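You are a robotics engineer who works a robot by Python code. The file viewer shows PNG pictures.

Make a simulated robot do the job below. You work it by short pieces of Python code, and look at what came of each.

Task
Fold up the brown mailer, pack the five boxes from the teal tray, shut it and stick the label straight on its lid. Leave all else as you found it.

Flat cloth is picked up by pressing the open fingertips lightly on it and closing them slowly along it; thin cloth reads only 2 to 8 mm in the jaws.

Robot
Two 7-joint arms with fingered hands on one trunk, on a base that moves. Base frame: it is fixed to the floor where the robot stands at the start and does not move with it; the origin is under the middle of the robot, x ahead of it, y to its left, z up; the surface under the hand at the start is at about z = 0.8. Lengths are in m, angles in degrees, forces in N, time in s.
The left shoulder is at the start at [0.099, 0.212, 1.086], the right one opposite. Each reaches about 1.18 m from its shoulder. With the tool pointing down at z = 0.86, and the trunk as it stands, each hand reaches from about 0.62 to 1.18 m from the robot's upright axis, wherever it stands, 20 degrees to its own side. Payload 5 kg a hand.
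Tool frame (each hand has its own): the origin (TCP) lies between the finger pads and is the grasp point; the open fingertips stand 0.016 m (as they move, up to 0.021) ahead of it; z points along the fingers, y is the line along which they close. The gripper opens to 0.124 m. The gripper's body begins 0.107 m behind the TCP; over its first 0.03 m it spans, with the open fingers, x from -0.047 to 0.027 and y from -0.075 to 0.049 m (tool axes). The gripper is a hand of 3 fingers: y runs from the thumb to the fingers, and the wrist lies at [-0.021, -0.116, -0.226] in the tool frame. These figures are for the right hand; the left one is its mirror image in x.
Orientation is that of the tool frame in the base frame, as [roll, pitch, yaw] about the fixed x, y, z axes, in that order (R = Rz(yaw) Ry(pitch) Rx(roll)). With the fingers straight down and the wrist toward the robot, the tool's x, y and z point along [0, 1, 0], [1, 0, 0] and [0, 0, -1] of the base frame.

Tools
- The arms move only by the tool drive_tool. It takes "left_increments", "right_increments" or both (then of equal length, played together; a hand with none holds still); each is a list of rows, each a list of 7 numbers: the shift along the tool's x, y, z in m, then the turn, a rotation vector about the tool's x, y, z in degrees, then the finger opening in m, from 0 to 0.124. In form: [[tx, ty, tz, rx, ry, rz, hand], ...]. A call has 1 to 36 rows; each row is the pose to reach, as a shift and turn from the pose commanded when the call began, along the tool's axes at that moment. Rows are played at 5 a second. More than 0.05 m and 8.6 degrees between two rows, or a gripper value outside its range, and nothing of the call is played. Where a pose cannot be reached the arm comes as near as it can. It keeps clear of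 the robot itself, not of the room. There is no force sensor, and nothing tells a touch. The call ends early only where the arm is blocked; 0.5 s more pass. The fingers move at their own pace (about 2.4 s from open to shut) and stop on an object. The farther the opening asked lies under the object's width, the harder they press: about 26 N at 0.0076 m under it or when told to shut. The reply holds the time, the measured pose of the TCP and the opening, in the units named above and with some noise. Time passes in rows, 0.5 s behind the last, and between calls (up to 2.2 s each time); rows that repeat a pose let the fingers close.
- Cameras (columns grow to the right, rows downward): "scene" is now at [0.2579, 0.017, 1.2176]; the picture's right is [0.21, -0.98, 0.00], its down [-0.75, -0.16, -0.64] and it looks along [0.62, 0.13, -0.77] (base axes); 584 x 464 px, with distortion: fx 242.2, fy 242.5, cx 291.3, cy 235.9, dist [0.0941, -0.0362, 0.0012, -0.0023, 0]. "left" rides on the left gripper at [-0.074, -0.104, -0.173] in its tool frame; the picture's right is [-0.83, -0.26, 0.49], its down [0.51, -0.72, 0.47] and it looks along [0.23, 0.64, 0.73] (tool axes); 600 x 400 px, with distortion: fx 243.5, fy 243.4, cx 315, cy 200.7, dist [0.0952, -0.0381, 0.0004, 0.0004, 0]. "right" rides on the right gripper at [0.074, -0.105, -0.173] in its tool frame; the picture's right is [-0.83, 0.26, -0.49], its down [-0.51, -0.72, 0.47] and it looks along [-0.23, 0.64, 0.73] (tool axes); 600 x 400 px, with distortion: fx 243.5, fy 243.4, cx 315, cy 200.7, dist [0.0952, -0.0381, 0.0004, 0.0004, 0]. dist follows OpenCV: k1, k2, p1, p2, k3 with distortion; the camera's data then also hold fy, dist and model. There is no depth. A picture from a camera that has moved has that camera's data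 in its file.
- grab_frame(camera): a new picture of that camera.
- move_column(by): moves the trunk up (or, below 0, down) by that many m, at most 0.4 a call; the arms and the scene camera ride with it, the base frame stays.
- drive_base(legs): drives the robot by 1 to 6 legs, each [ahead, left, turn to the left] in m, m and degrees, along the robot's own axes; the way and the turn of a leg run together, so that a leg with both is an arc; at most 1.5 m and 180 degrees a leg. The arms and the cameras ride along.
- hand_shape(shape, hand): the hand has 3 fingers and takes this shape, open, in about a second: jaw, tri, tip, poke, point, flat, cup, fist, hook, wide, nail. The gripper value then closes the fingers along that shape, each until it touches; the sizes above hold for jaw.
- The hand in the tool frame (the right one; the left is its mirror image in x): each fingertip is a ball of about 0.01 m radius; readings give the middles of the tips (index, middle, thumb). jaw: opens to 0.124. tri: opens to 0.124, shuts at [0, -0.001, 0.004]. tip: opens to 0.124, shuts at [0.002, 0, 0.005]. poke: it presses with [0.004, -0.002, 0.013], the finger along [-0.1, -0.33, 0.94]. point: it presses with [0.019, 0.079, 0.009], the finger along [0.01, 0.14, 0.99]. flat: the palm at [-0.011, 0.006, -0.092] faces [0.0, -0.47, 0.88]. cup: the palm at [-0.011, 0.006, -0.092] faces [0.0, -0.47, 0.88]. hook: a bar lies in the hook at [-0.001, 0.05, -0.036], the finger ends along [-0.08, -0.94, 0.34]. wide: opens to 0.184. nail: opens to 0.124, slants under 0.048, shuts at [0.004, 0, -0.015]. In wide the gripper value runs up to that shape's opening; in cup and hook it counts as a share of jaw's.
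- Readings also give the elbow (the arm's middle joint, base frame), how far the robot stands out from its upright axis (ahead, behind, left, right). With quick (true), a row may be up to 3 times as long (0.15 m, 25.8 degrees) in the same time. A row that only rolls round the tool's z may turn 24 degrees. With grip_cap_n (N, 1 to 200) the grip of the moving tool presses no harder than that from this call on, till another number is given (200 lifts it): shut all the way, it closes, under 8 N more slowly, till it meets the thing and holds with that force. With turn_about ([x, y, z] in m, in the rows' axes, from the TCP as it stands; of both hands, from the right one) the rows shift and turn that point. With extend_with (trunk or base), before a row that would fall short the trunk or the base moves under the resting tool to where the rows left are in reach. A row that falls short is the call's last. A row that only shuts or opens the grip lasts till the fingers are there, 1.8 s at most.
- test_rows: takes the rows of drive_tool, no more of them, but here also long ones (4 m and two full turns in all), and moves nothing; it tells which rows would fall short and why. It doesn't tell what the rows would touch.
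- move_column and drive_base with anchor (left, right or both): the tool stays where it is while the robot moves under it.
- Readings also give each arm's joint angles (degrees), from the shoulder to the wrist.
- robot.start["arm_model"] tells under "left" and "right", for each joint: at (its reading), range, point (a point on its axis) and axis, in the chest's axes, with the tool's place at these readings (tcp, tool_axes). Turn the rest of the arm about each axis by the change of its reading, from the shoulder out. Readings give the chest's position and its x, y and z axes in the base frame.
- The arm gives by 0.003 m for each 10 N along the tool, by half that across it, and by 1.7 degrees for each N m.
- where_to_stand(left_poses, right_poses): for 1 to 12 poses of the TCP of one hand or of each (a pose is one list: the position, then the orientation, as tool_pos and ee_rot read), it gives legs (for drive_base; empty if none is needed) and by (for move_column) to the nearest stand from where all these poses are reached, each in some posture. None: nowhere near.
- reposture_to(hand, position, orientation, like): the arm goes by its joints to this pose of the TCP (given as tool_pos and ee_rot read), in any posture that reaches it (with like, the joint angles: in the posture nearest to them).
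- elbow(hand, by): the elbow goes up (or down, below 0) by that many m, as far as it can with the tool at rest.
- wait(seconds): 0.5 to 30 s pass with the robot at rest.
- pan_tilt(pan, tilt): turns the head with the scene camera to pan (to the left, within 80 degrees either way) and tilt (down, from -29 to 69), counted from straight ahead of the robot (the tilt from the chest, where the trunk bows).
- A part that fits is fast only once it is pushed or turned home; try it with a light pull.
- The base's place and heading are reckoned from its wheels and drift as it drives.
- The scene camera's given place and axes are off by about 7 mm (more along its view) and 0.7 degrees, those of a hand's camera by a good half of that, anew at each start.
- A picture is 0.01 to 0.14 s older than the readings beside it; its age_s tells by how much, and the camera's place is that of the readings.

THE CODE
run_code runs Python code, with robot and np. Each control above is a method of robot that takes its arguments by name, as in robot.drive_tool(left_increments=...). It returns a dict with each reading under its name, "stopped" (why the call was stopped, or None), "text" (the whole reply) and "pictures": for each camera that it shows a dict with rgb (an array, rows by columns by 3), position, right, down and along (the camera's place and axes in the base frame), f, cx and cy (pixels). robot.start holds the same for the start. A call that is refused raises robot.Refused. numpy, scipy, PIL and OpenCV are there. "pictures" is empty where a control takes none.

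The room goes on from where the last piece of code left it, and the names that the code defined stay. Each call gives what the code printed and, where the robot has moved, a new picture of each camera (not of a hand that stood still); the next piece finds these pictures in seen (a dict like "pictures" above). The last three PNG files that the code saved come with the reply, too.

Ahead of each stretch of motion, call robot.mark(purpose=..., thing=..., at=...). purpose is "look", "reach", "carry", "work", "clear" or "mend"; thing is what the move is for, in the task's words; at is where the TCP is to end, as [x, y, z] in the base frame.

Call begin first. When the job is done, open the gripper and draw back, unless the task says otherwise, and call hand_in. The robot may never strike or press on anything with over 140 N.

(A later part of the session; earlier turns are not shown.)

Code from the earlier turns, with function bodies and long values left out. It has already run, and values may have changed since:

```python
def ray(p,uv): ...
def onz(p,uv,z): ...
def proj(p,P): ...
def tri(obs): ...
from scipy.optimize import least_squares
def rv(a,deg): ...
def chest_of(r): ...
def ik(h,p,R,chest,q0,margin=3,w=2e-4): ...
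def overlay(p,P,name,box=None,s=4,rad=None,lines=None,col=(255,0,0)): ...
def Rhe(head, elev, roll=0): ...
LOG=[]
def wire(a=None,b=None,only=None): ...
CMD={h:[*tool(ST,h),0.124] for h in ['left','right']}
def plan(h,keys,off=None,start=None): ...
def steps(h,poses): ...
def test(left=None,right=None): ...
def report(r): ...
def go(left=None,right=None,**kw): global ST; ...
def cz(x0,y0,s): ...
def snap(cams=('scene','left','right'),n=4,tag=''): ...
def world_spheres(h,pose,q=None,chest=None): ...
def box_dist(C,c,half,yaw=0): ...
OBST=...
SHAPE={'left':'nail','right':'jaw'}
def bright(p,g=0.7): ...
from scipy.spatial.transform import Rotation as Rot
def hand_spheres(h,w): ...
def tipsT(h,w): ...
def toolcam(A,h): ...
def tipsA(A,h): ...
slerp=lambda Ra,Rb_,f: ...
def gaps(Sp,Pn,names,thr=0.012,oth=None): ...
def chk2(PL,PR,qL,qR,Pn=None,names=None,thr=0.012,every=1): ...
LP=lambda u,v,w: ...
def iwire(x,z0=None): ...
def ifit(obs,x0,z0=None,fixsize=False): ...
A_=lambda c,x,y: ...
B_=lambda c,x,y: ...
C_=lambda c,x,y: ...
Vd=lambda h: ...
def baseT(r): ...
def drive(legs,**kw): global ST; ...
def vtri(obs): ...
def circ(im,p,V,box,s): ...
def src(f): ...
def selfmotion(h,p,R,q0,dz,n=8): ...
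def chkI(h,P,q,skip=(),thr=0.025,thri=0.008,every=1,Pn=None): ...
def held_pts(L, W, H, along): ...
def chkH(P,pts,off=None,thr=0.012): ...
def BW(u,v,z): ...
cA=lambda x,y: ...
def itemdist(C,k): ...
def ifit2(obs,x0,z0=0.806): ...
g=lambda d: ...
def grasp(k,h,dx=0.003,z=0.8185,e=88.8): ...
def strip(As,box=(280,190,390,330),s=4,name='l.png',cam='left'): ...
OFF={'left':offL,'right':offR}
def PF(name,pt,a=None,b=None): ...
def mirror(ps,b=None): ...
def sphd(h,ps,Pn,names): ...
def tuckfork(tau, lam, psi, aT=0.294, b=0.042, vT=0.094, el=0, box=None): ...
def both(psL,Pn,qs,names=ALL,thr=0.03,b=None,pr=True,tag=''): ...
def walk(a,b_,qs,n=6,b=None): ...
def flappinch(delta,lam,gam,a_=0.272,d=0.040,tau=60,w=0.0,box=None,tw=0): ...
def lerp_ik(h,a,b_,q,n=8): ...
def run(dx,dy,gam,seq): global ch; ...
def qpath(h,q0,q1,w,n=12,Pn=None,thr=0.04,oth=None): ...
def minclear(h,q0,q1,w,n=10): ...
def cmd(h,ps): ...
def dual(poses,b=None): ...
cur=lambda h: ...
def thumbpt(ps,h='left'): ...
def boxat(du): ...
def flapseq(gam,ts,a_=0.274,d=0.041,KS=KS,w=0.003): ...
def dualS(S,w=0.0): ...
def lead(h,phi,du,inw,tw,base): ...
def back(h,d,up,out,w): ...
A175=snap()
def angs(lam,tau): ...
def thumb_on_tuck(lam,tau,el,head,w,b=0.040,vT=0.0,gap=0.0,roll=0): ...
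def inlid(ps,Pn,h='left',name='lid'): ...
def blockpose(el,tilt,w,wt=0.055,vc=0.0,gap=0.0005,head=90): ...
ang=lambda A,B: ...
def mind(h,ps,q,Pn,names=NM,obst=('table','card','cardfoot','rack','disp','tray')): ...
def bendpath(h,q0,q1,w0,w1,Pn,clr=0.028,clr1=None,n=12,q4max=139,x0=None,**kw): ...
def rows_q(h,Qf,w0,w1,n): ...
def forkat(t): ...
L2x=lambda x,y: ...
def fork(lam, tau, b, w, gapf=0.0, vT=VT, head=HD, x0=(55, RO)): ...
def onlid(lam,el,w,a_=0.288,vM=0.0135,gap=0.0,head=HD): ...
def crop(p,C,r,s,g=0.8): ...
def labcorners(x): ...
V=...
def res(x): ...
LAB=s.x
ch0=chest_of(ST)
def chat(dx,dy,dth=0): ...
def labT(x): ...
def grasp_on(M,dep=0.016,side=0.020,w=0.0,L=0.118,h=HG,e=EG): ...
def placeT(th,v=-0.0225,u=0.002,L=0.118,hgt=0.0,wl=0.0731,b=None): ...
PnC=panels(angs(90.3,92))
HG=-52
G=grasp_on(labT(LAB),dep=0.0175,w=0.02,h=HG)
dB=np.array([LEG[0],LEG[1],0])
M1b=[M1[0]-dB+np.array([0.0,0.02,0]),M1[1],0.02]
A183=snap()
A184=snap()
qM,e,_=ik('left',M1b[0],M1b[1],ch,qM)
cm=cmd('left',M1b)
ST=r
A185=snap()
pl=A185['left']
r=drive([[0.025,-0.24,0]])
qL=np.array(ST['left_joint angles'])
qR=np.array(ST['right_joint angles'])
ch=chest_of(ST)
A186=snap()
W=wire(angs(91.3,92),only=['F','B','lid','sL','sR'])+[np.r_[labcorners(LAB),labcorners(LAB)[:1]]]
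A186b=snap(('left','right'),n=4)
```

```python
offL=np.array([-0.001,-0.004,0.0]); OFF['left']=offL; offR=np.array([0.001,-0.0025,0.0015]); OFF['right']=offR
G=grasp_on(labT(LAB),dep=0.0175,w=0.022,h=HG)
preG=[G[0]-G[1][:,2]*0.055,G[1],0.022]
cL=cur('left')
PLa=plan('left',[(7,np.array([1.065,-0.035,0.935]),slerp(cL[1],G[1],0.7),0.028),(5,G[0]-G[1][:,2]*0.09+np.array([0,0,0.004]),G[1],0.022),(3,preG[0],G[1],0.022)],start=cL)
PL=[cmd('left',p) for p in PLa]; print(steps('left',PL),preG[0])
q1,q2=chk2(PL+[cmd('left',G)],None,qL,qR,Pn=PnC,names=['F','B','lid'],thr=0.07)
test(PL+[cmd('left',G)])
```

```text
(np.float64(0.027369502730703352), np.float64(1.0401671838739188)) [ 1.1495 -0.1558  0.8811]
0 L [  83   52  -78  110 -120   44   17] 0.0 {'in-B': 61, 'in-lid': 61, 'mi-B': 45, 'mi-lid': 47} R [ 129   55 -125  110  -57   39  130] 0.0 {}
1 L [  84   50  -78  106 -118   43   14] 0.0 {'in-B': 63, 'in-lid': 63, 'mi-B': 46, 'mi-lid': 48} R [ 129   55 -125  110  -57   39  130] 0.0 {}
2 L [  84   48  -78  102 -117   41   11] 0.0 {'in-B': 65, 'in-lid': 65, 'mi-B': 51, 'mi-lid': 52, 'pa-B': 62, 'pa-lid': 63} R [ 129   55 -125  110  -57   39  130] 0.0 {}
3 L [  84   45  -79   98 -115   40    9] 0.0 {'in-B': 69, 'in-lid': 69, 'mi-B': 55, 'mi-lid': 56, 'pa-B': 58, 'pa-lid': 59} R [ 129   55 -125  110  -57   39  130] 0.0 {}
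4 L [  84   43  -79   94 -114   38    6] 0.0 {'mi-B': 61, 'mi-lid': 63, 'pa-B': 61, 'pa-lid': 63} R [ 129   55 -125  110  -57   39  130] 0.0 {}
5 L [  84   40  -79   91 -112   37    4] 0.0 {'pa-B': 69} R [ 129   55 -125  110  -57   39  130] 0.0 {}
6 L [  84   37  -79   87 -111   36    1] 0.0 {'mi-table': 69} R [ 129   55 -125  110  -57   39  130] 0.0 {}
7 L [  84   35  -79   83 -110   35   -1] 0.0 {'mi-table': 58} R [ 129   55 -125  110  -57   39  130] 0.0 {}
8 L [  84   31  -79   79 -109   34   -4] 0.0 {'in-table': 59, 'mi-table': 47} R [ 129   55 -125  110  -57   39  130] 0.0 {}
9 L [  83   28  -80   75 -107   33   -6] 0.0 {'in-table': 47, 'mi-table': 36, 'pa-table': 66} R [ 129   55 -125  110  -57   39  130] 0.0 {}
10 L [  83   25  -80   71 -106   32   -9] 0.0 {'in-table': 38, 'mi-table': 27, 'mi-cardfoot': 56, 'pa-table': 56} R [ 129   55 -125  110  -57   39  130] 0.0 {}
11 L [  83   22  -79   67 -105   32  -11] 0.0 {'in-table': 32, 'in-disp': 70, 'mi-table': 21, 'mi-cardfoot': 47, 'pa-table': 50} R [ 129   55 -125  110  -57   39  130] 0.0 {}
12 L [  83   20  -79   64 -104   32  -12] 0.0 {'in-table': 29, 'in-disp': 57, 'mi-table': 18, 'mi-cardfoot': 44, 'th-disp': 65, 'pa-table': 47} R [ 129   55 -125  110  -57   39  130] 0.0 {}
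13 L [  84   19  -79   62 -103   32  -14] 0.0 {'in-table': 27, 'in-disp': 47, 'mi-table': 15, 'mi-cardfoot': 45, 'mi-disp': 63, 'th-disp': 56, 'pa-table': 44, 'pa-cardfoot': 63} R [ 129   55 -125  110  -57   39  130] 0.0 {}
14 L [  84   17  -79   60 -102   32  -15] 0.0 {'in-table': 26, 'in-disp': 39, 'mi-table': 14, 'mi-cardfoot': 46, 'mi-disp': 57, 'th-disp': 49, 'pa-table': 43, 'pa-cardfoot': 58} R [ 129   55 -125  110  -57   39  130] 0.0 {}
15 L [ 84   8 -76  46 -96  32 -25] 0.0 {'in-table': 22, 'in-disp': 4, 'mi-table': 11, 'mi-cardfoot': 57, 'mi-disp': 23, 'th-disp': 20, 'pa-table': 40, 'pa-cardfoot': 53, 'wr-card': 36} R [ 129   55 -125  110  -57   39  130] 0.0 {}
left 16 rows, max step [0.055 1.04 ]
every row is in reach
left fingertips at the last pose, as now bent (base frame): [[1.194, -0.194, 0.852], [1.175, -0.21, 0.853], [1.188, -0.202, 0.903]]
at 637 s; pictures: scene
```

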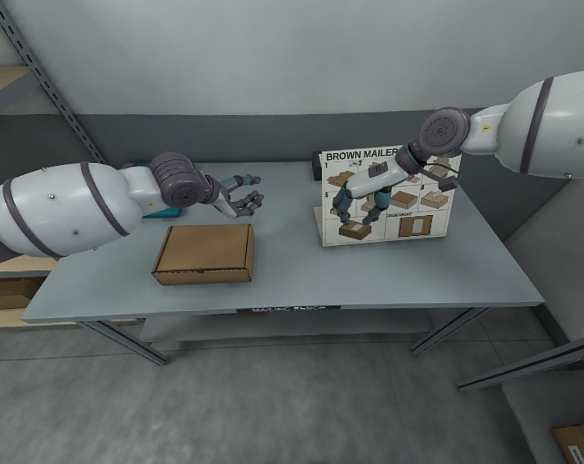

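```python
robot.mark(purpose='reach',thing='label',at=[float(v) for v in G[0]])
r=go(PL)
qL=np.array(ST['left_joint angles']); qR=np.array(ST['right_joint angles']); ch=chest_of(ST)
A187=snap(n=6)
p,R=toolcam(A187,'left'); print(((p-CMD['left'][0])*1e3).round(1),round(ang(R,CMD['left'][1]),2))
LW=lambda x:[np.r_[labcorners(x),labcorners(x)[:1]]]
overlay(bright(A187['left'],0.7),None,'l.png',(270,190,520,380),5,lines=None)
overlay(bright(A187['left'],0.7),None,'l2.png',(270,190,520,380),4,lines=LW(LAB))
```

```text
left pos [ 1.149  -0.1563  0.8814] err mm [-1.5 -4.5  0.3] rot err [ 0.1 -0.  -0.1] w 0.0237 jaw q [  83.   17.  -78.   60. -102.   32.  -15.] elb [0.65 0.27 1.1 ]
right pos [ 0.7996 -0.2317  0.9911] err mm [ 0.  -1.6  2.5] rot err [ 0.6  0.1 -0.2] w 0.0312 jaw q [ 128.   55. -125.  110.  -56.   39.  130.] elb [ 0.51 -0.65  1.38]
t 640.3 stopped None
["left joints allow a turn about the tool's z of: [40.0, -60.0]"]
[-3.3 -6.3  1.4] 0.07
at 640 s; pictures: scene, left, l.png, l2.png
```

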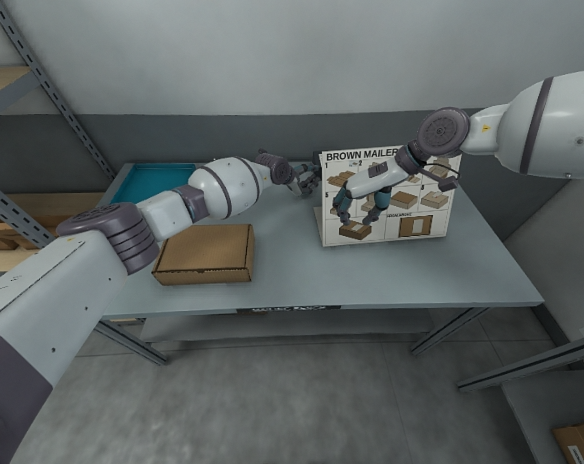

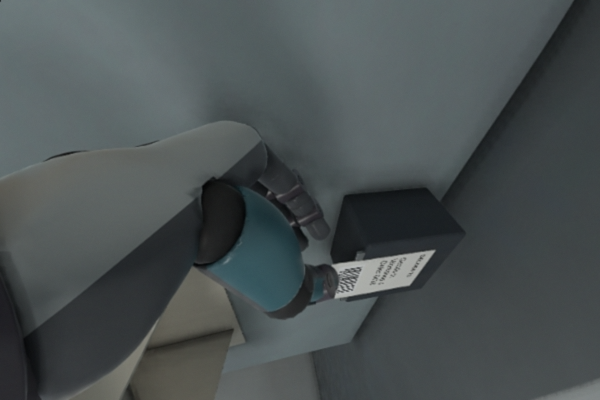

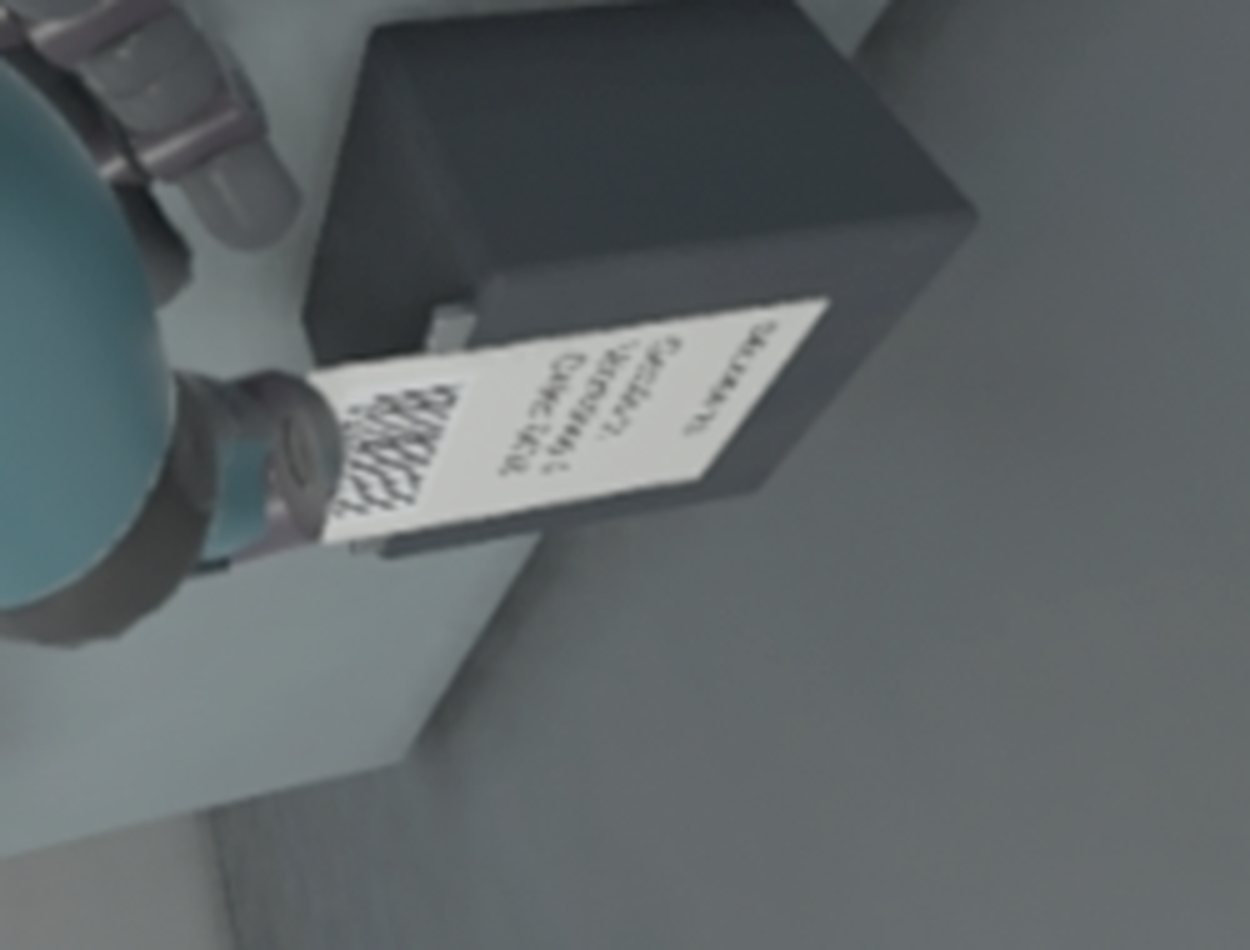

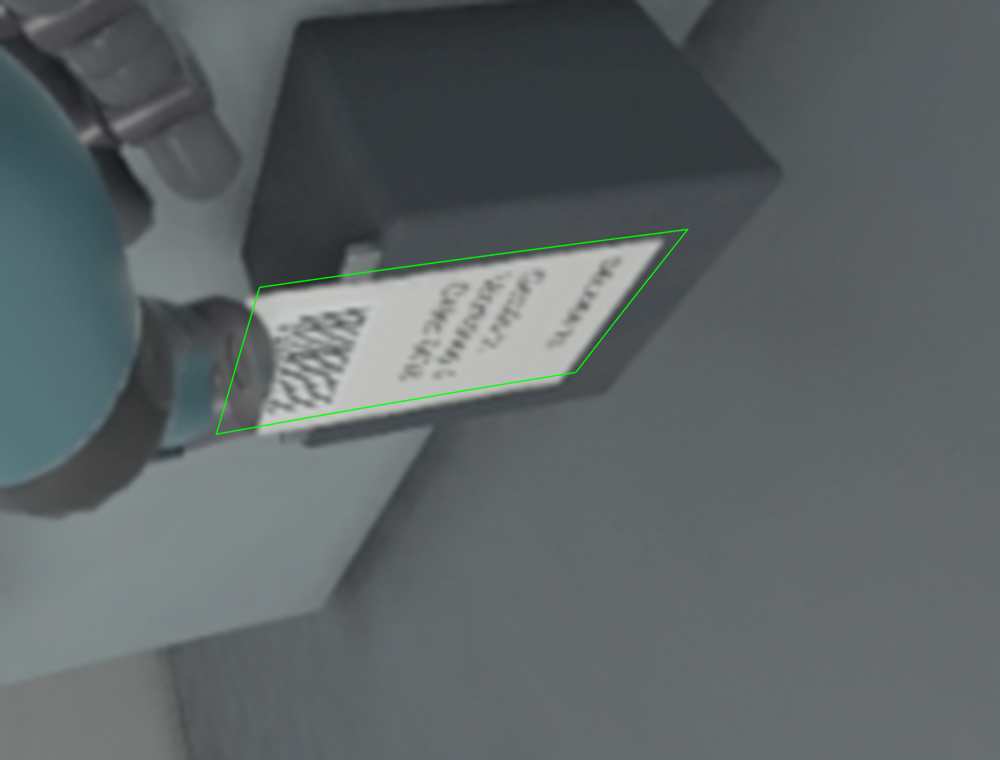

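```python
overlay(bright(A186['left'],0.7),None,'l2.png',(370,235,470,315),12,lines=None)
z5=cz(270,190,5); pl=A187['left']
def dispc(d):
    R=rv([0,0,1],d[2]); o=np.array([d[0],d[1],0.8]); P=lambda a,b,c:o+R@np.array([a*d[3],-b*d[4],c*d[5]]); return P
U=[((0,0,0),(373,30)),((0,1,0),(303,322)),((0,0,1),(487,282)),((1,0,1),(978,213)),((1,1,1),(760,490)),((0,1,1),(383,557))]
s=least_squares(lambda d:np.concatenate([proj(pl,dispc(d)(*k))[0]-z5(*u) for k,u in U]),[1.21,-0.165,2,0.1,0.115,0.075],x_scale=[1e-3,1e-3,1,1e-3,1e-3,1e-3]); D=s.x; print(D.round(4),s.fun.round(1))
for zl in (0.8+D[5]+0.001,0.877):
    print(zl,[onz(pl,z5(*u),zl).round(4).tolist() for u in [(829,298),(700,479),(305,372),(330,543),(437,308),(472,305),(352,550)]])
```

```text
[ 1.2025 -0.1729  3.2781  0.1091  0.1197  0.0717] [-0.3  0.1  0.5 -0.1  0.2  0.   0.3  0.1 -0.4 -0.5 -0.2  0.3]
0.8726955239417707 [[1.2883, -0.1913, 0.8727], [1.2935, -0.2728, 0.8727], [1.1695, -0.1955, 0.8727], [1.1913, -0.2757, 0.8727], [1.193, -0.1783, 0.8727], [1.2005, -0.1786, 0.8727], [1.1984, -0.2818, 0.8727]]
0.877 [[1.2813, -0.184, 0.877], [1.2864, -0.2625, 0.877], [1.1668, -0.188, 0.877], [1.1879, -0.2653, 0.877], [1.1895, -0.1715, 0.877], [1.1967, -0.1718, 0.877], [1.1947, -0.2713, 0.877]]
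at 640 s; pictures: l2.png
```

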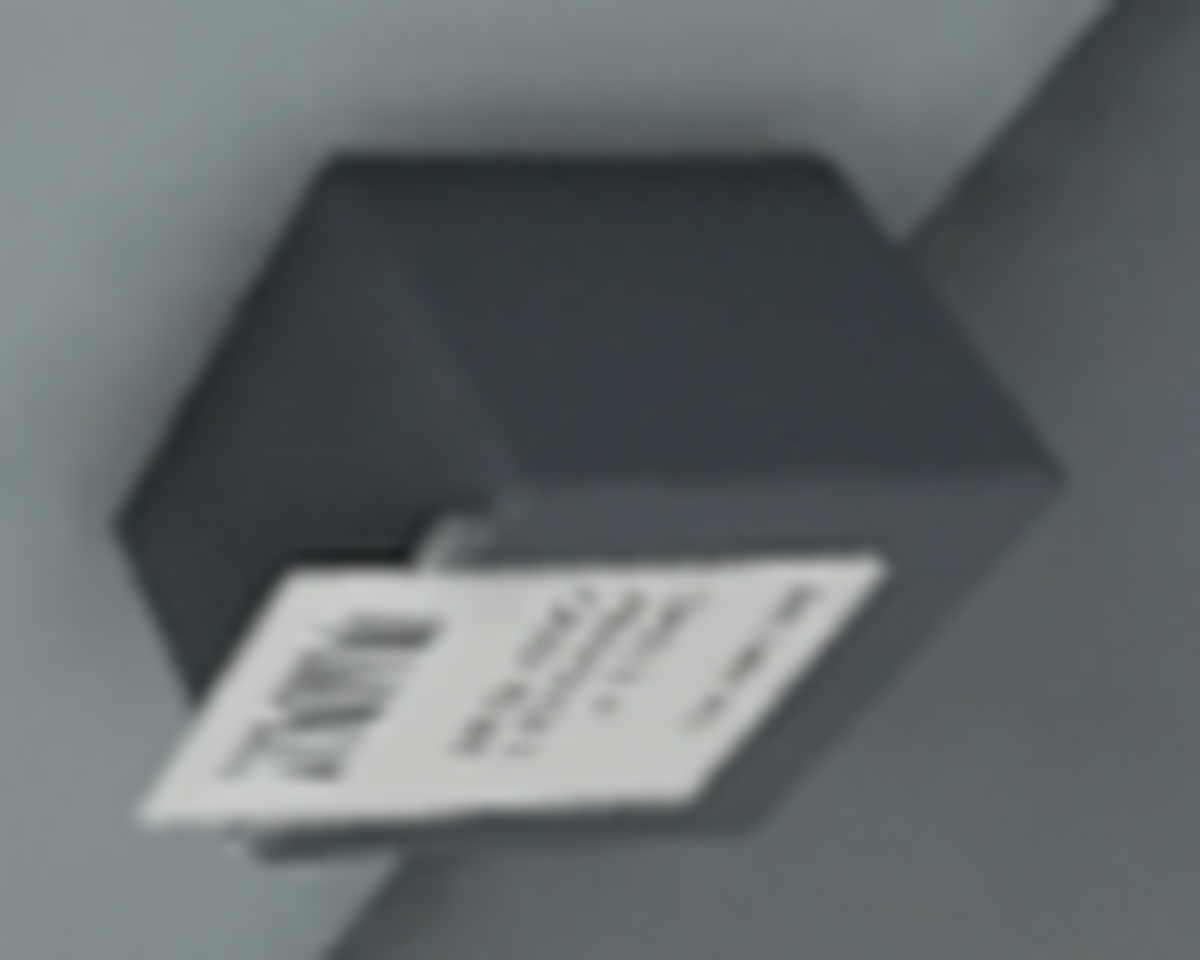

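```python
z12=cz(370,235,12); p6=A186['left']; p7=A187['left']
def labc2(x):
    c=np.array(x[:3]); R=rv([0,0,1],x[3])@rv([0,1,0],x[6]); L,Wd=x[4],x[5]
    return np.array([[L/2,Wd/2,0],[L/2,-Wd/2,0],[-L/2,-Wd/2,0],[-L/2,Wd/2,0]])@R.T+c
def online(p,a,b,uv):
    O,v=ray(p,uv); n=np.cross(a-O,b-O); n/=np.linalg.norm(n); return (n@v)*p['f']
U6=[((0,0,0),(330,155)),((1,0,0),(822,153)),((0,1,0),(112,527)),((1,0,1),(1070,472)),((1,1,1),(755,835)),((0,1,1),(258,865))]
def res(y):
    x=y[:7]; d=y[7:13]; t6=y[13:16]; to=y[16:19]; C=labc2(x); o=[]
    o+=list((proj(p6,C+t6)-np.array([z12(*u) for u in [(888,556),(695,803),(135,828),(289,570)]])).ravel())
    o+=list((proj(p7,C[:2])-np.array([z5(829,298),z5(700,479)])).ravel())
    o+=[online(p7,C[0],C[3],z5(330,368)),online(p7,C[0],C[3],z5(560,336)),online(p7,C[1],C[2],z5(330,543)),online(p7,C[1],C[2],z5(520,511))]
    o+=list(np.concatenate([proj(p7,dispc(d)(*k))[0]-z5(*u) for k,u in U]))
    o+=list(np.concatenate([proj(p6,dispc(d)(*k)+t6)[0]-z12(*u) for k,u in U6]))
    o+=list(0.6*np.concatenate([(proj(p,C+to)-np.array([z(*u) for u in UU])).ravel() for p,z,UU in V]))
    o+=list(t6/0.003)+list(to/0.008)
    return np.array(o)
s=least_squares(res,np.r_[LAB,0,D,np.zeros(6)],x_scale=[1e-3]*3+[1,1e-3,1e-3,1]+[1e-3,1e-3,1,1e-3,1e-3,1e-3]+[1e-3]*6)
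sd=np.sqrt(np.diag(np.linalg.inv(s.jac.T@s.jac)))*0.5
print(s.x.round(4)); print(sd.round(4)); print(np.abs(s.fun).max()); print(labc2(s.x[:7]).round(4))
LAB2=s.x[:7]; D2=s.x[7:13]
print('bar',[onz(p7,z5(*u),0.8+D2[5]).round(4).tolist() for u in [(437,308),(472,305),(352,550)]])
print('tips',tipsA(A187,'left').round(4))
```

```text
[ 1.2236 -0.222   0.8785  3.8229  0.1121  0.0775 -1.2799  1.2025 -0.1726  3.2915  0.1085  0.1193  0.0719  0.0005  0.001  -0.0014  0.0046  0.0024 -0.0012]
[0.0022 0.0028 0.0014 0.5438 0.0013 0.001  0.3839 0.0004 0.0006 0.2332 0.0006 0.0008 0.0004 0.0009 0.001  0.0007 0.0023 0.0022 0.0012]
1.018282537552227
[[ 1.2769 -0.1796  0.8798]
 [ 1.2821 -0.257   0.8798]
 [ 1.1703 -0.2644  0.8773]
 [ 1.1651 -0.1871  0.8773]]
bar [[1.1937, -0.1795, 0.8719], [1.2012, -0.1799, 0.8719], [1.1991, -0.2838, 0.8719]]
tips [[ 1.1556 -0.1554  0.861 ]
 [ 1.1378 -0.1703  0.8606]
 [ 1.1502 -0.1609  0.9038]]
at 640 s; pictures: none, as the robot has not moved
```

```python
seenw=set()
for i,A in enumerate(LOG):
    st=A['st']
    for h in ('left','right'):
        sh=[st[k] for k in st if k.startswith(h) and 'shape' in k]
        if sh and sh[0]!='jaw':
            key=(h,str(sh[0]),round(st[h+'_hand'],2) if h+'_hand' in st else 0)
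            if key not in seenw: seenw.add(key); print(i,key,st[h+'_fingertips'])
print([k for k in ST if k.startswith('left')])
```

```text
11 ('left', 'nail', 0) [[-0.0004, 0.071, 0.0033], [0.0128, -0.0044, -0.051], [-0.0009, -0.0721, 0.0016]]
12 ('right', 'wide', 0) [[0.0092, 0.102, -0.0189], [-0.0151, 0.1001, -0.0165], [-0.0003, -0.1023, -0.0179]]
['left_tool_pos', 'left_ee_rot', 'left_width', 'left_shape', 'left_fingertips', 'left_joint angles', 'left_elbow', "left joints allow a turn about the tool's z of"]
at 640 s; pictures: none, as the robot has not moved
```

```python
offL=np.array([-0.003,-0.006,0.0012]); OFF['left']=offL
cL=cur('left')
P=plan('left',[(3,cL[0]+np.array([-0.002,0.002,0.026]),None,0.04)],start=cL)
robot.mark(purpose='reach',thing='label',at=[1.175,-0.204,0.877])
r=go([cmd('left',p) for p in P])
r=robot.hand_shape(shape='tip',hand='left'); ST=r; report(r); SHAPE['left']='tip'; CMD['left'][2]=0.124
print(ST['left_fingertips'],ST['left_width'])
A188=snap(n=4)
overlay(bright(A188['left'],0.7),None,'l.png',(170,100,520,400),3,lines=[np.r_[labc2(LAB2),labc2(LAB2)[:1]]])
p,R=toolcam(A188,'left'); print(((p-CMD['left'][0])*1e3).round(1),round(ang(R,CMD['left'][1]),2))
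```

```text
left pos [ 1.1492 -0.1533  0.9084] err mm [ 0.7 -3.5  1.3] rot err [ 0.1 -0.   0.1] w 0.0394 jaw q [  85.   19.  -79.   63. -103.   33.  -12.] elb [0.66 0.28 1.12]
right pos [ 0.7995 -0.2317  0.9909] err mm [-0.1 -1.6  2.3] rot err [ 0.6  0.1 -0.3] w 0.0312 jaw q [ 128.   55. -125.  110.  -56.   39.  130.] elb [ 0.52 -0.64  1.38]
t 641.4 stopped None
["left joints allow a turn about the tool's z of: [40.0, -70.0]"]
left pos [ 1.149  -0.1529  0.9081] err mm [ 0.5 -3.1  1. ] rot err [ 0.1 -0.   0. ] w 0.1173 tip q [  85.   19.  -79.   63. -103.   33.  -12.] elb [0.66 0.28 1.12]
right pos [ 0.7995 -0.2316  0.9912] err mm [-0.1 -1.5  2.6] rot err [ 0.6  0.1 -0.2] w 0.0312 jaw q [ 128.   55. -125.  110.  -56.   39.  130.] elb [ 0.51 -0.64  1.38]
t 642.3 stopped None
[[-0.0015, 0.0701, 0.0031], [0.0125, -0.003, -0.0505], [0.0004, -0.0714, 0.0029]] 0.1173
[-2.2 -4.8  2.3] 0.04
at 642 s; pictures: scene, left, l.png
```

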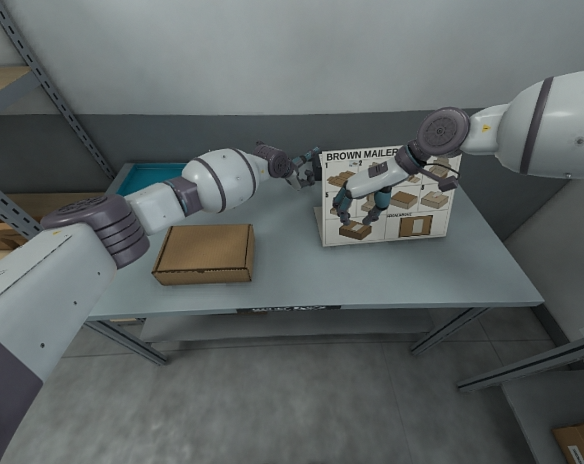

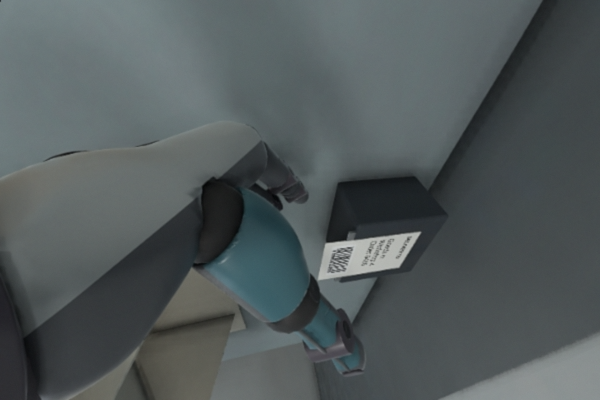

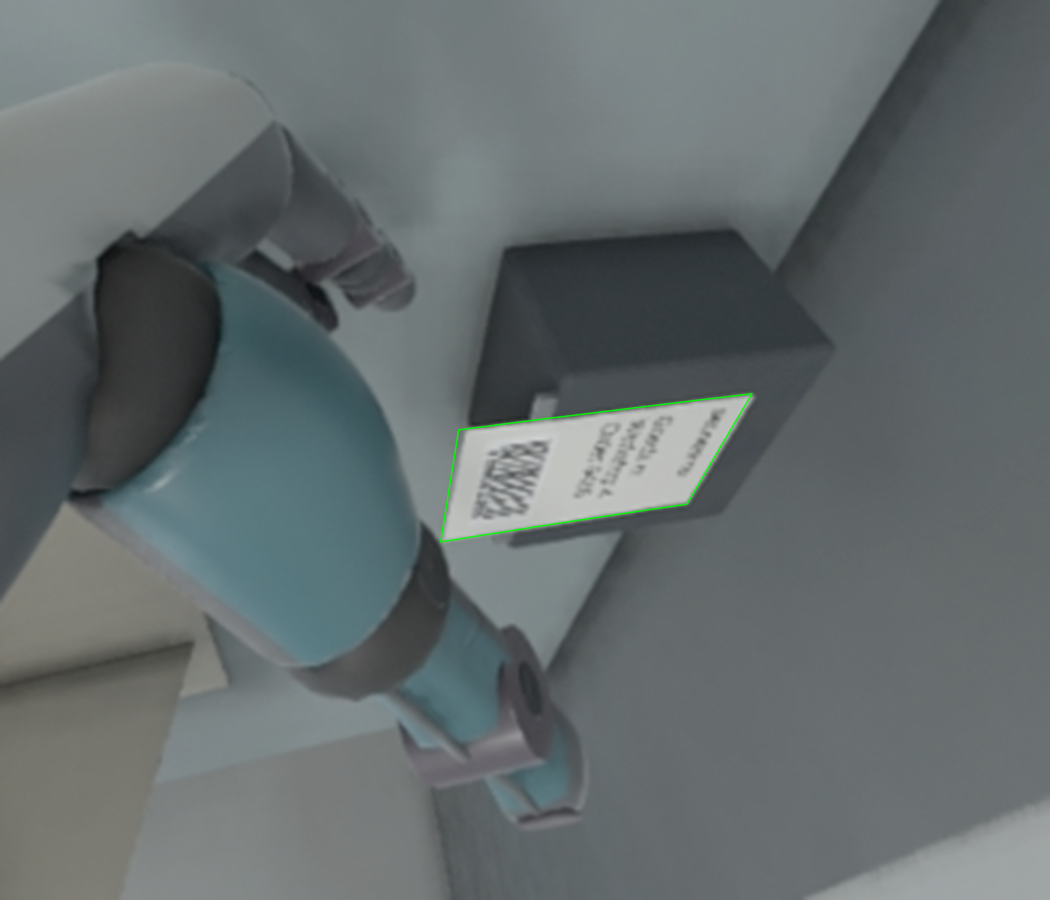

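```python
overlay(bright(A188['left'],0.7),None,'l.png',(305,165,455,295),8,lines=None)
_hand_spheres_old=hand_spheres; _tipsT_old=tipsT
def tipsT(h,w):
    if SHAPE[h]=='tip':
        sg=-1 if h=='left' else 1
        return np.array([[sg*.002,.0105+w/2,.005],[-sg*.0125,-.003,-.0505],[sg*.001,-.0105-w/2,.0045]])
    return _tipsT_old(h,w)
def hand_spheres(h,w):
    if SHAPE[h]!='tip': return _hand_spheres_old(h,w)
    SHAPE[h]='jaw'; o=dict(_hand_spheres_old(h,w)); SHAPE[h]='nail'; o['middle']=_hand_spheres_old(h,0.046)['middle']; SHAPE[h]='tip'
    v=o['index'].copy(); v[:,0]+=(1 if h=='left' else -1)*0.0065*np.linspace(0,1,len(v)); o['index']=v
    return o
```

```text
at 642 s; pictures: l.png
```

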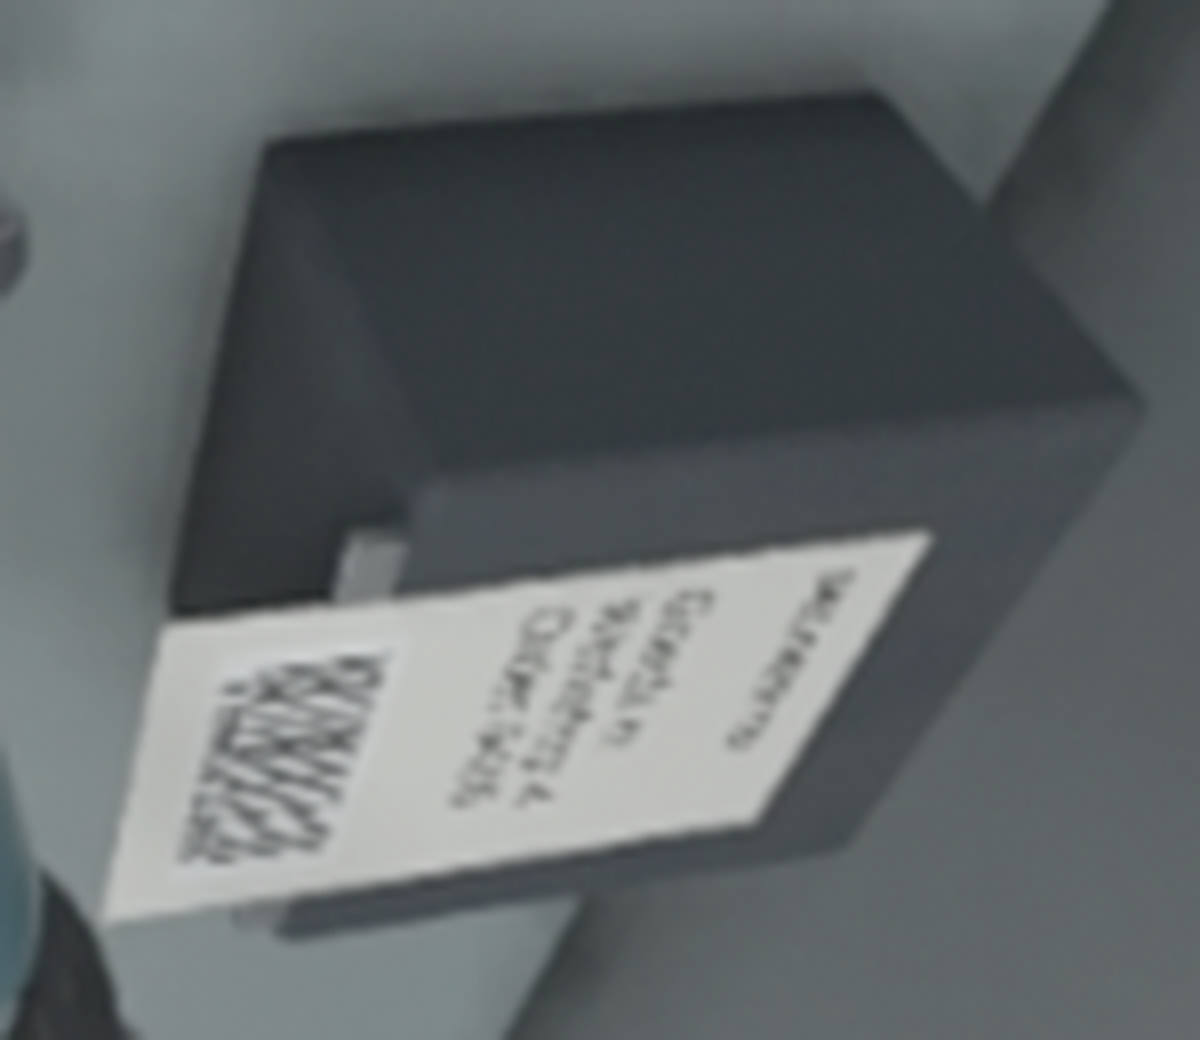

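```python
z8=cz(305,165,8); p8=A188['left']
U8=[((0,0,0),(263,143)),((1,0,0),(880,90)),((0,1,0),(168,612)),((1,0,1),(1150,398)),((1,1,1),(850,852)),((0,1,1),(275,942)),((0,0,1),(422,482))]
LU8=[(934,531),(758,822),(102,925),(162,626)]
def res2(y,centre=0):
    o=list(res(y[:19])); x=y[:7]; d=y[7:13]; t8=y[19:22]; C=labc2(x)
    o+=list((proj(p8,C+t8)-np.array([z8(*u) for u in LU8])).ravel())
    o+=list(np.concatenate([proj(p8,dispc(d)(*k)+t8)[0]-z8(*u) for k,u in U8]))+list(t8/0.002)
    if centre:
        Rd=rv([0,0,1],d[2]); l=Rd.T@(x[:3]-dispc(d)(0,0.5,0)); o+=[l[1]*3e3,x[6]*3,(x[3]-d[2])*3]
    return np.array(o)
for centre in (0,1):
    s=least_squares(res2,np.r_[LAB2,D2,np.zeros(9)],args=(centre,),x_scale=[1e-3]*3+[1,1e-3,1e-3,1]+[1e-3,1e-3,1,1e-3,1e-3,1e-3]+[1e-3]*9)
    print(centre,round(s.cost,2),s.x.round(4)); print(labc2(s.x[:7]).round(4))
    if centre: LAB3=s.x[:7].copy(); D3=s.x[7:13].copy(); t8=s.x[19:22]
    else: LAB2b=s.x[:7].copy()
print('bar',[(onz(p8,z8(*u),0.8+D3[5])-t8).round(4).tolist() for u in [(347,540),(408,540),(236,925)]])
```

```text
0 8.76 [ 1.2272 -0.2263  0.8764  3.4295  0.1132  0.0781 -1.0307  1.2025 -0.1725  3.1919  0.1089  0.1202  0.0716  0.0006  0.001  -0.0016  0.0037  0.0051  0.
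 -0.0002  0.0008  0.0001]
[[ 1.2814 -0.1839  0.8774]
 [ 1.286  -0.2619  0.8774]
 [ 1.173  -0.2687  0.8754]
 [ 1.1684 -0.1907  0.8754]]
1 10.95 [ 1.2302 -0.231   0.874   2.955   0.1159  0.0789 -0.3147  1.2026 -0.1725  3.0585  0.1089  0.1199  0.0717  0.0011  0.0011 -0.0017  0.004   0.0079  0.0013
 -0.0003  0.001  -0.    ]
[[ 1.2861 -0.1886  0.8743]
 [ 1.2901 -0.2674  0.8743]
 [ 1.1743 -0.2734  0.8737]
 [ 1.1703 -0.1946  0.8737]]
bar [[1.1943, -0.1816, 0.8717], [1.2034, -0.1828, 0.8717], [1.1995, -0.2838, 0.8717]]
at 642 s; pictures: none, as the robot has not moved
```

```python
offL=np.array([-0.0025,-0.0055,0.002]); OFF['left']=offL
OBST['disp']=lambda P: box_dist(P,(1.2602,-0.2295,0.836),(0.0545,0.06,0.036),3.1)
OBST['bar']=lambda P: box_dist(P,(1.2012,-0.2327,0.871),(0.0045,0.051,0.001),3.1)
RG=Rhe(-57,3,180); tipc=np.array([-0.0015,0,0.0048])
PG=np.array([1.1828,-0.213,0.8745]); G=[PG-RG@tipc,RG,0.0]
cL=cur('left')
PLa=plan('left',[(5,G[0]-RG[:,2]*0.04+np.array([0,0,0.018]),slerp(cL[1],RG,0.8),0.072),(4,G[0]-RG[:,2]*0.012+np.array([0,0,0.004]),RG,0.034),(3,G[0],RG,0.016)],start=cL)
PL=[cmd('left',p) for p in PLa]; print(steps('left',PL))
q1,q2=chk2(PL,None,qL,qR,Pn=PnC,names=['lid'],thr=0.06)
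for p in PLa: print((tipsT('left',p[2])@p[1].T+p[0])[[0,2]].round(4).tolist(),round(p[2],3))
test(PL)
```

```text
(np.float64(0.008875426620753133), np.float64(1.4360245213698695))
0 L [  85   18  -78   62 -101   34  -16] 0.0 {'in-table': 31, 'in-disp': 46, 'in-bar': 49, 'mi-table': 52} R [ 128   55 -125  110  -57   39  130] 0.0 {}
1 L [ 84  17 -77  60 -99  34 -20] 0.0 {'in-table': 32, 'in-disp': 42, 'in-bar': 44, 'mi-table': 49} R [ 128   55 -125  110  -57   39  130] 0.0 {}
2 L [ 84  16 -76  58 -97  34 -24] 0.0 {'in-table': 33, 'in-disp': 39, 'in-bar': 39, 'mi-table': 46} R [ 128   55 -125  110  -57   39  130] 0.0 {}
3 L [ 84  15 -75  56 -95  35 -27] 0.0 {'in-table': 32, 'in-disp': 36, 'in-bar': 35, 'mi-table': 43, 'pa-table': 59} R [ 128   55 -125  110  -57   39  130] 0.0 {}
4 L [ 83  14 -75  55 -93  35 -30] 0.0 {'in-table': 30, 'in-disp': 33, 'in-bar': 31, 'mi-table': 40, 'pa-table': 56} R [ 128   55 -125  110  -57   39  130] 0.0 {}
5 L [ 83  13 -74  52 -92  35 -32] 0.0 {'in-table': 28, 'in-disp': 30, 'in-bar': 27, 'mi-table': 36, 'mi-bar': 58, 'th-bar': 56, 'pa-table': 52} R [ 128   55 -125  110  -57   39  130] 0.0 {}
6 L [ 83  11 -73  50 -91  36 -35] 0.0 {'in-table': 25, 'in-disp': 26, 'in-bar': 23, 'mi-table': 32, 'mi-cardfoot': 58, 'mi-disp': 59, 'mi-bar': 52, 'th-disp': 51, 'th-bar': 46, 'pa-table': 47, 'pa-cardfoot': 56} R [ 128   55 -125  110  -57   39  130] 0.0 {}
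7 L [ 83  10 -73  47 -90  36 -37] 0.0 {'in-table': 23, 'in-disp': 22, 'in-bar': 19, 'mi-table': 27, 'mi-cardfoot': 57, 'mi-disp': 54, 'mi-bar': 47, 'th-disp': 42, 'th-bar': 37, 'pa-table': 43, 'pa-cardfoot': 53, 'wr-card': 58} R [ 128   55 -125  110  -57   39  130] 0.0 {}
8 L [ 83   9 -72  45 -89  36 -39] 0.0 {'in-table': 21, 'in-disp': 18, 'in-bar': 16, 'mi-table': 24, 'mi-cardfoot': 56, 'mi-disp': 51, 'mi-bar': 43, 'th-disp': 34, 'th-bar': 29, 'pa-table': 40, 'pa-cardfoot': 52, 'wr-card': 55} R [ 128   55 -125  110  -57   39  130] 0.0 {}
9 L [ 83   8 -72  43 -88  36 -40] 0.0 {'in-table': 21, 'in-disp': 16, 'in-bar': 14, 'mi-table': 22, 'mi-cardfoot': 56, 'mi-disp': 49, 'mi-bar': 40, 'th-disp': 29, 'th-bar': 23, 'pa-table': 38, 'pa-cardfoot': 51, 'wr-card': 53} R [ 128   55 -125  110  -57   39  130] 0.0 {}
10 L [ 83   7 -71  42 -88  36 -41] 0.0 {'in-table': 20, 'in-disp': 14, 'in-bar': 11, 'mi-table': 21, 'mi-cardfoot': 56, 'mi-disp': 47, 'mi-bar': 38, 'th-disp': 24, 'th-bar': 18, 'pa-table': 36, 'pa-cardfoot': 51, 'wr-card': 51} R [ 128   55 -125  110  -57   39  130] 0.0 {}
11 L [ 83   6 -71  41 -88  36 -42] 0.0 {'in-table': 20, 'in-disp': 12, 'in-bar': 9, 'mi-table': 20, 'mi-cardfoot': 57, 'mi-disp': 45, 'mi-bar': 37, 'th-disp': 21, 'th-bar': 15, 'pa-table': 35, 'pa-cardfoot': 52, 'wr-card': 49} R [ 128   55 -125  110  -57   39  130] 0.0 {}
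[[1.1495, -0.158, 0.8394], [1.1539, -0.1651, 0.9733]] 0.113
[[1.1518, -0.1624, 0.842], [1.1554, -0.1687, 0.9654]] 0.103
[[1.1544, -0.1671, 0.8443], [1.1573, -0.1727, 0.9574]] 0.092
[[1.1572, -0.172, 0.8464], [1.1595, -0.177, 0.9492]] 0.082
[[1.1602, -0.1772, 0.8481], [1.162, -0.1816, 0.941]] 0.072
[[1.1638, -0.1831, 0.8493], [1.1652, -0.187, 0.9321]] 0.062
[[1.1682, -0.1898, 0.85], [1.1692, -0.1932, 0.9226]] 0.052
[[1.1725, -0.1963, 0.8506], [1.1732, -0.1992, 0.9137]] 0.042
[[1.176, -0.2016, 0.8517], [1.1765, -0.2042, 0.9066]] 0.034
[[1.1787, -0.2058, 0.8531], [1.179, -0.208, 0.9011]] 0.027
[[1.181, -0.2093, 0.8545], [1.1811, -0.2113, 0.8965]] 0.021
[[1.1828, -0.2121, 0.856], [1.1827, -0.2138, 0.893]] 0.016
left 12 rows, max step [0.009 1.436]
every row is in reach
left fingertips at the last pose, as now bent (base frame): [[1.181, -0.208, 0.803], [1.141, -0.172, 0.881], [1.184, -0.213, 0.945]]
at 642 s; pictures: scene
```

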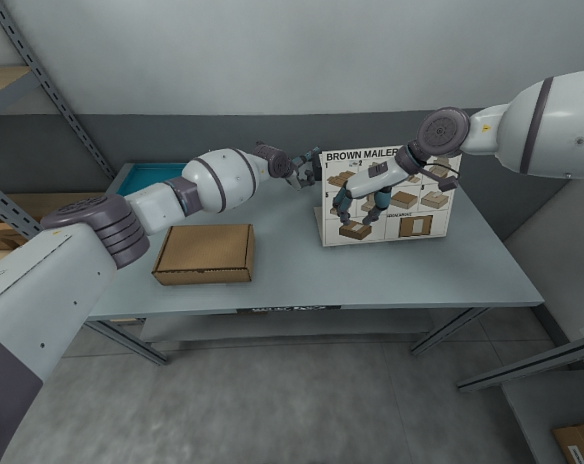

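```python
robot.mark(purpose='reach',thing='label',at=[float(v) for v in G[0]])
r=go(PL,grip_cap_n=15)
qL=np.array(ST['left_joint angles'])
A189=snap(('left',),n=6)
p,R=toolcam(A189,'left'); print(((p-CMD['left'][0])*1e3).round(1),round(ang(R,CMD['left'][1]),2),ST['left_fingertips'],tipsA(A189,'left').round(4))
overlay(bright(A189['left'],0.7),tipsA(A189,'left')[[0,2]],'l.png',(250,150,450,320),6,rad=0.01,lines=[np.r_[labc2(LAB3),labc2(LAB3)[:1]]])
```

```text
left pos [ 1.1806 -0.2071  0.8732] err mm [-0.8 -2.8  0.4] rot err [-0.3 -0.2  0. ] w 0.0183 tip q [ 83.   6. -72.  40. -86.  36. -43.] elb [0.66 0.17 1.1 ]
right pos [ 0.7995 -0.2315  0.9911] err mm [-0.1 -1.4  2.5] rot err [ 0.6  0.1 -0.2] w 0.0312 jaw q [ 128.   55. -125.  110.  -56.   39.  130.] elb [ 0.51 -0.64  1.38]
t 645.3 stopped None
["left joints allow a turn about the tool's z of: [40.0, -20.0]"]
[-3.1 -4.7  0.6] 0.38 [[-0.0021, 0.0172, 0.0051], [0.0128, -0.0036, -0.0568], [0.0002, -0.0203, 0.0031]] [[ 1.1825 -0.2115  0.8559]
 [ 1.1367 -0.1687  0.8795]
 [ 1.1804 -0.2125  0.8934]]
at 645 s; pictures: scene, left, l.png
```

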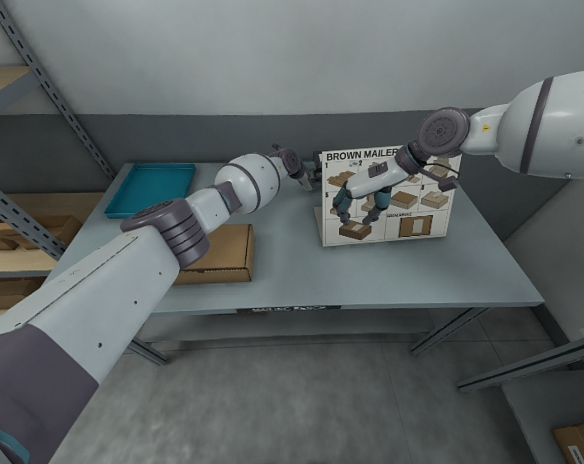

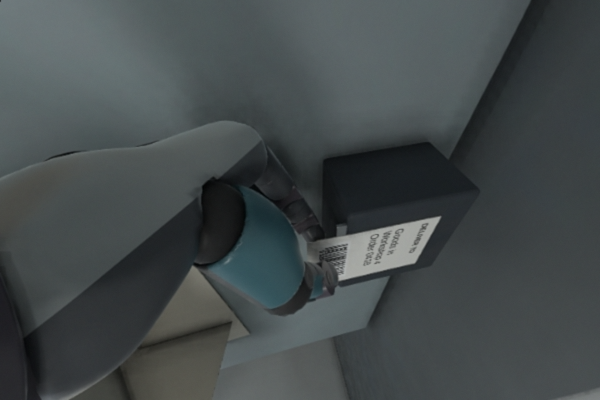

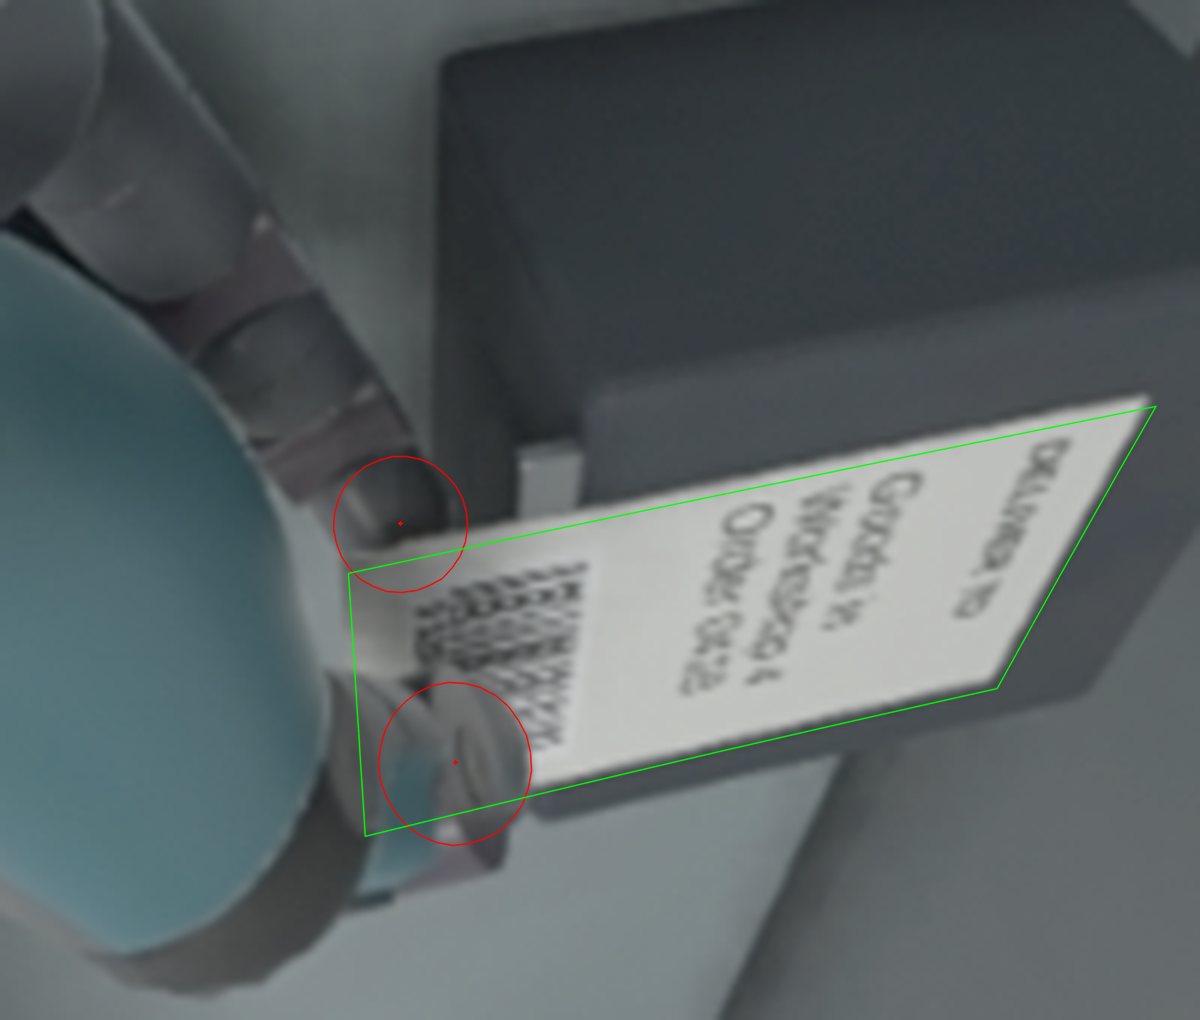

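```python
c=CMD['left']; g=[c[0]+np.array([0.0005,0,-0.0005]),c[1],0.0]
robot.mark(purpose='work',thing='label',at=[float(v) for v in g[0]+offL+np.array([-0.012,0,0.02])])
r=go([[g[0],g[1],0.006],g,g,g])
A190=snap(('left',),n=4); print(ST['left_fingertips'],ST['left_width'])
overlay(bright(A190['left'],0.7),None,'l.png',(250,150,450,320),5,lines=[np.r_[labc2(LAB3),labc2(LAB3)[:1]]])
```

```text
left pos [ 1.1817 -0.2081  0.8741] err mm [-0.2 -3.8  1.8] rot err [-0.3 -0.2  0.1] w 0.0008 tip q [ 83.   6. -71.  40. -86.  36. -44.] elb [0.66 0.17 1.1 ]
right pos [ 0.7995 -0.2317  0.991 ] err mm [-0.1 -1.6  2.4] rot err [ 0.6  0.1 -0.3] w 0.0312 jaw q [ 128.   55. -125.  110.  -56.   39.  130.] elb [ 0.51 -0.64  1.38]
t 647.5 stopped None
["left joints allow a turn about the tool's z of: [40.0, -20.0]"]
[[-0.0042, 0.0054, 0.004], [0.0136, -0.0051, -0.0658], [-0.0005, -0.0095, 0.0032]] 0.0008
at 647 s; pictures: scene, left, l.png
```

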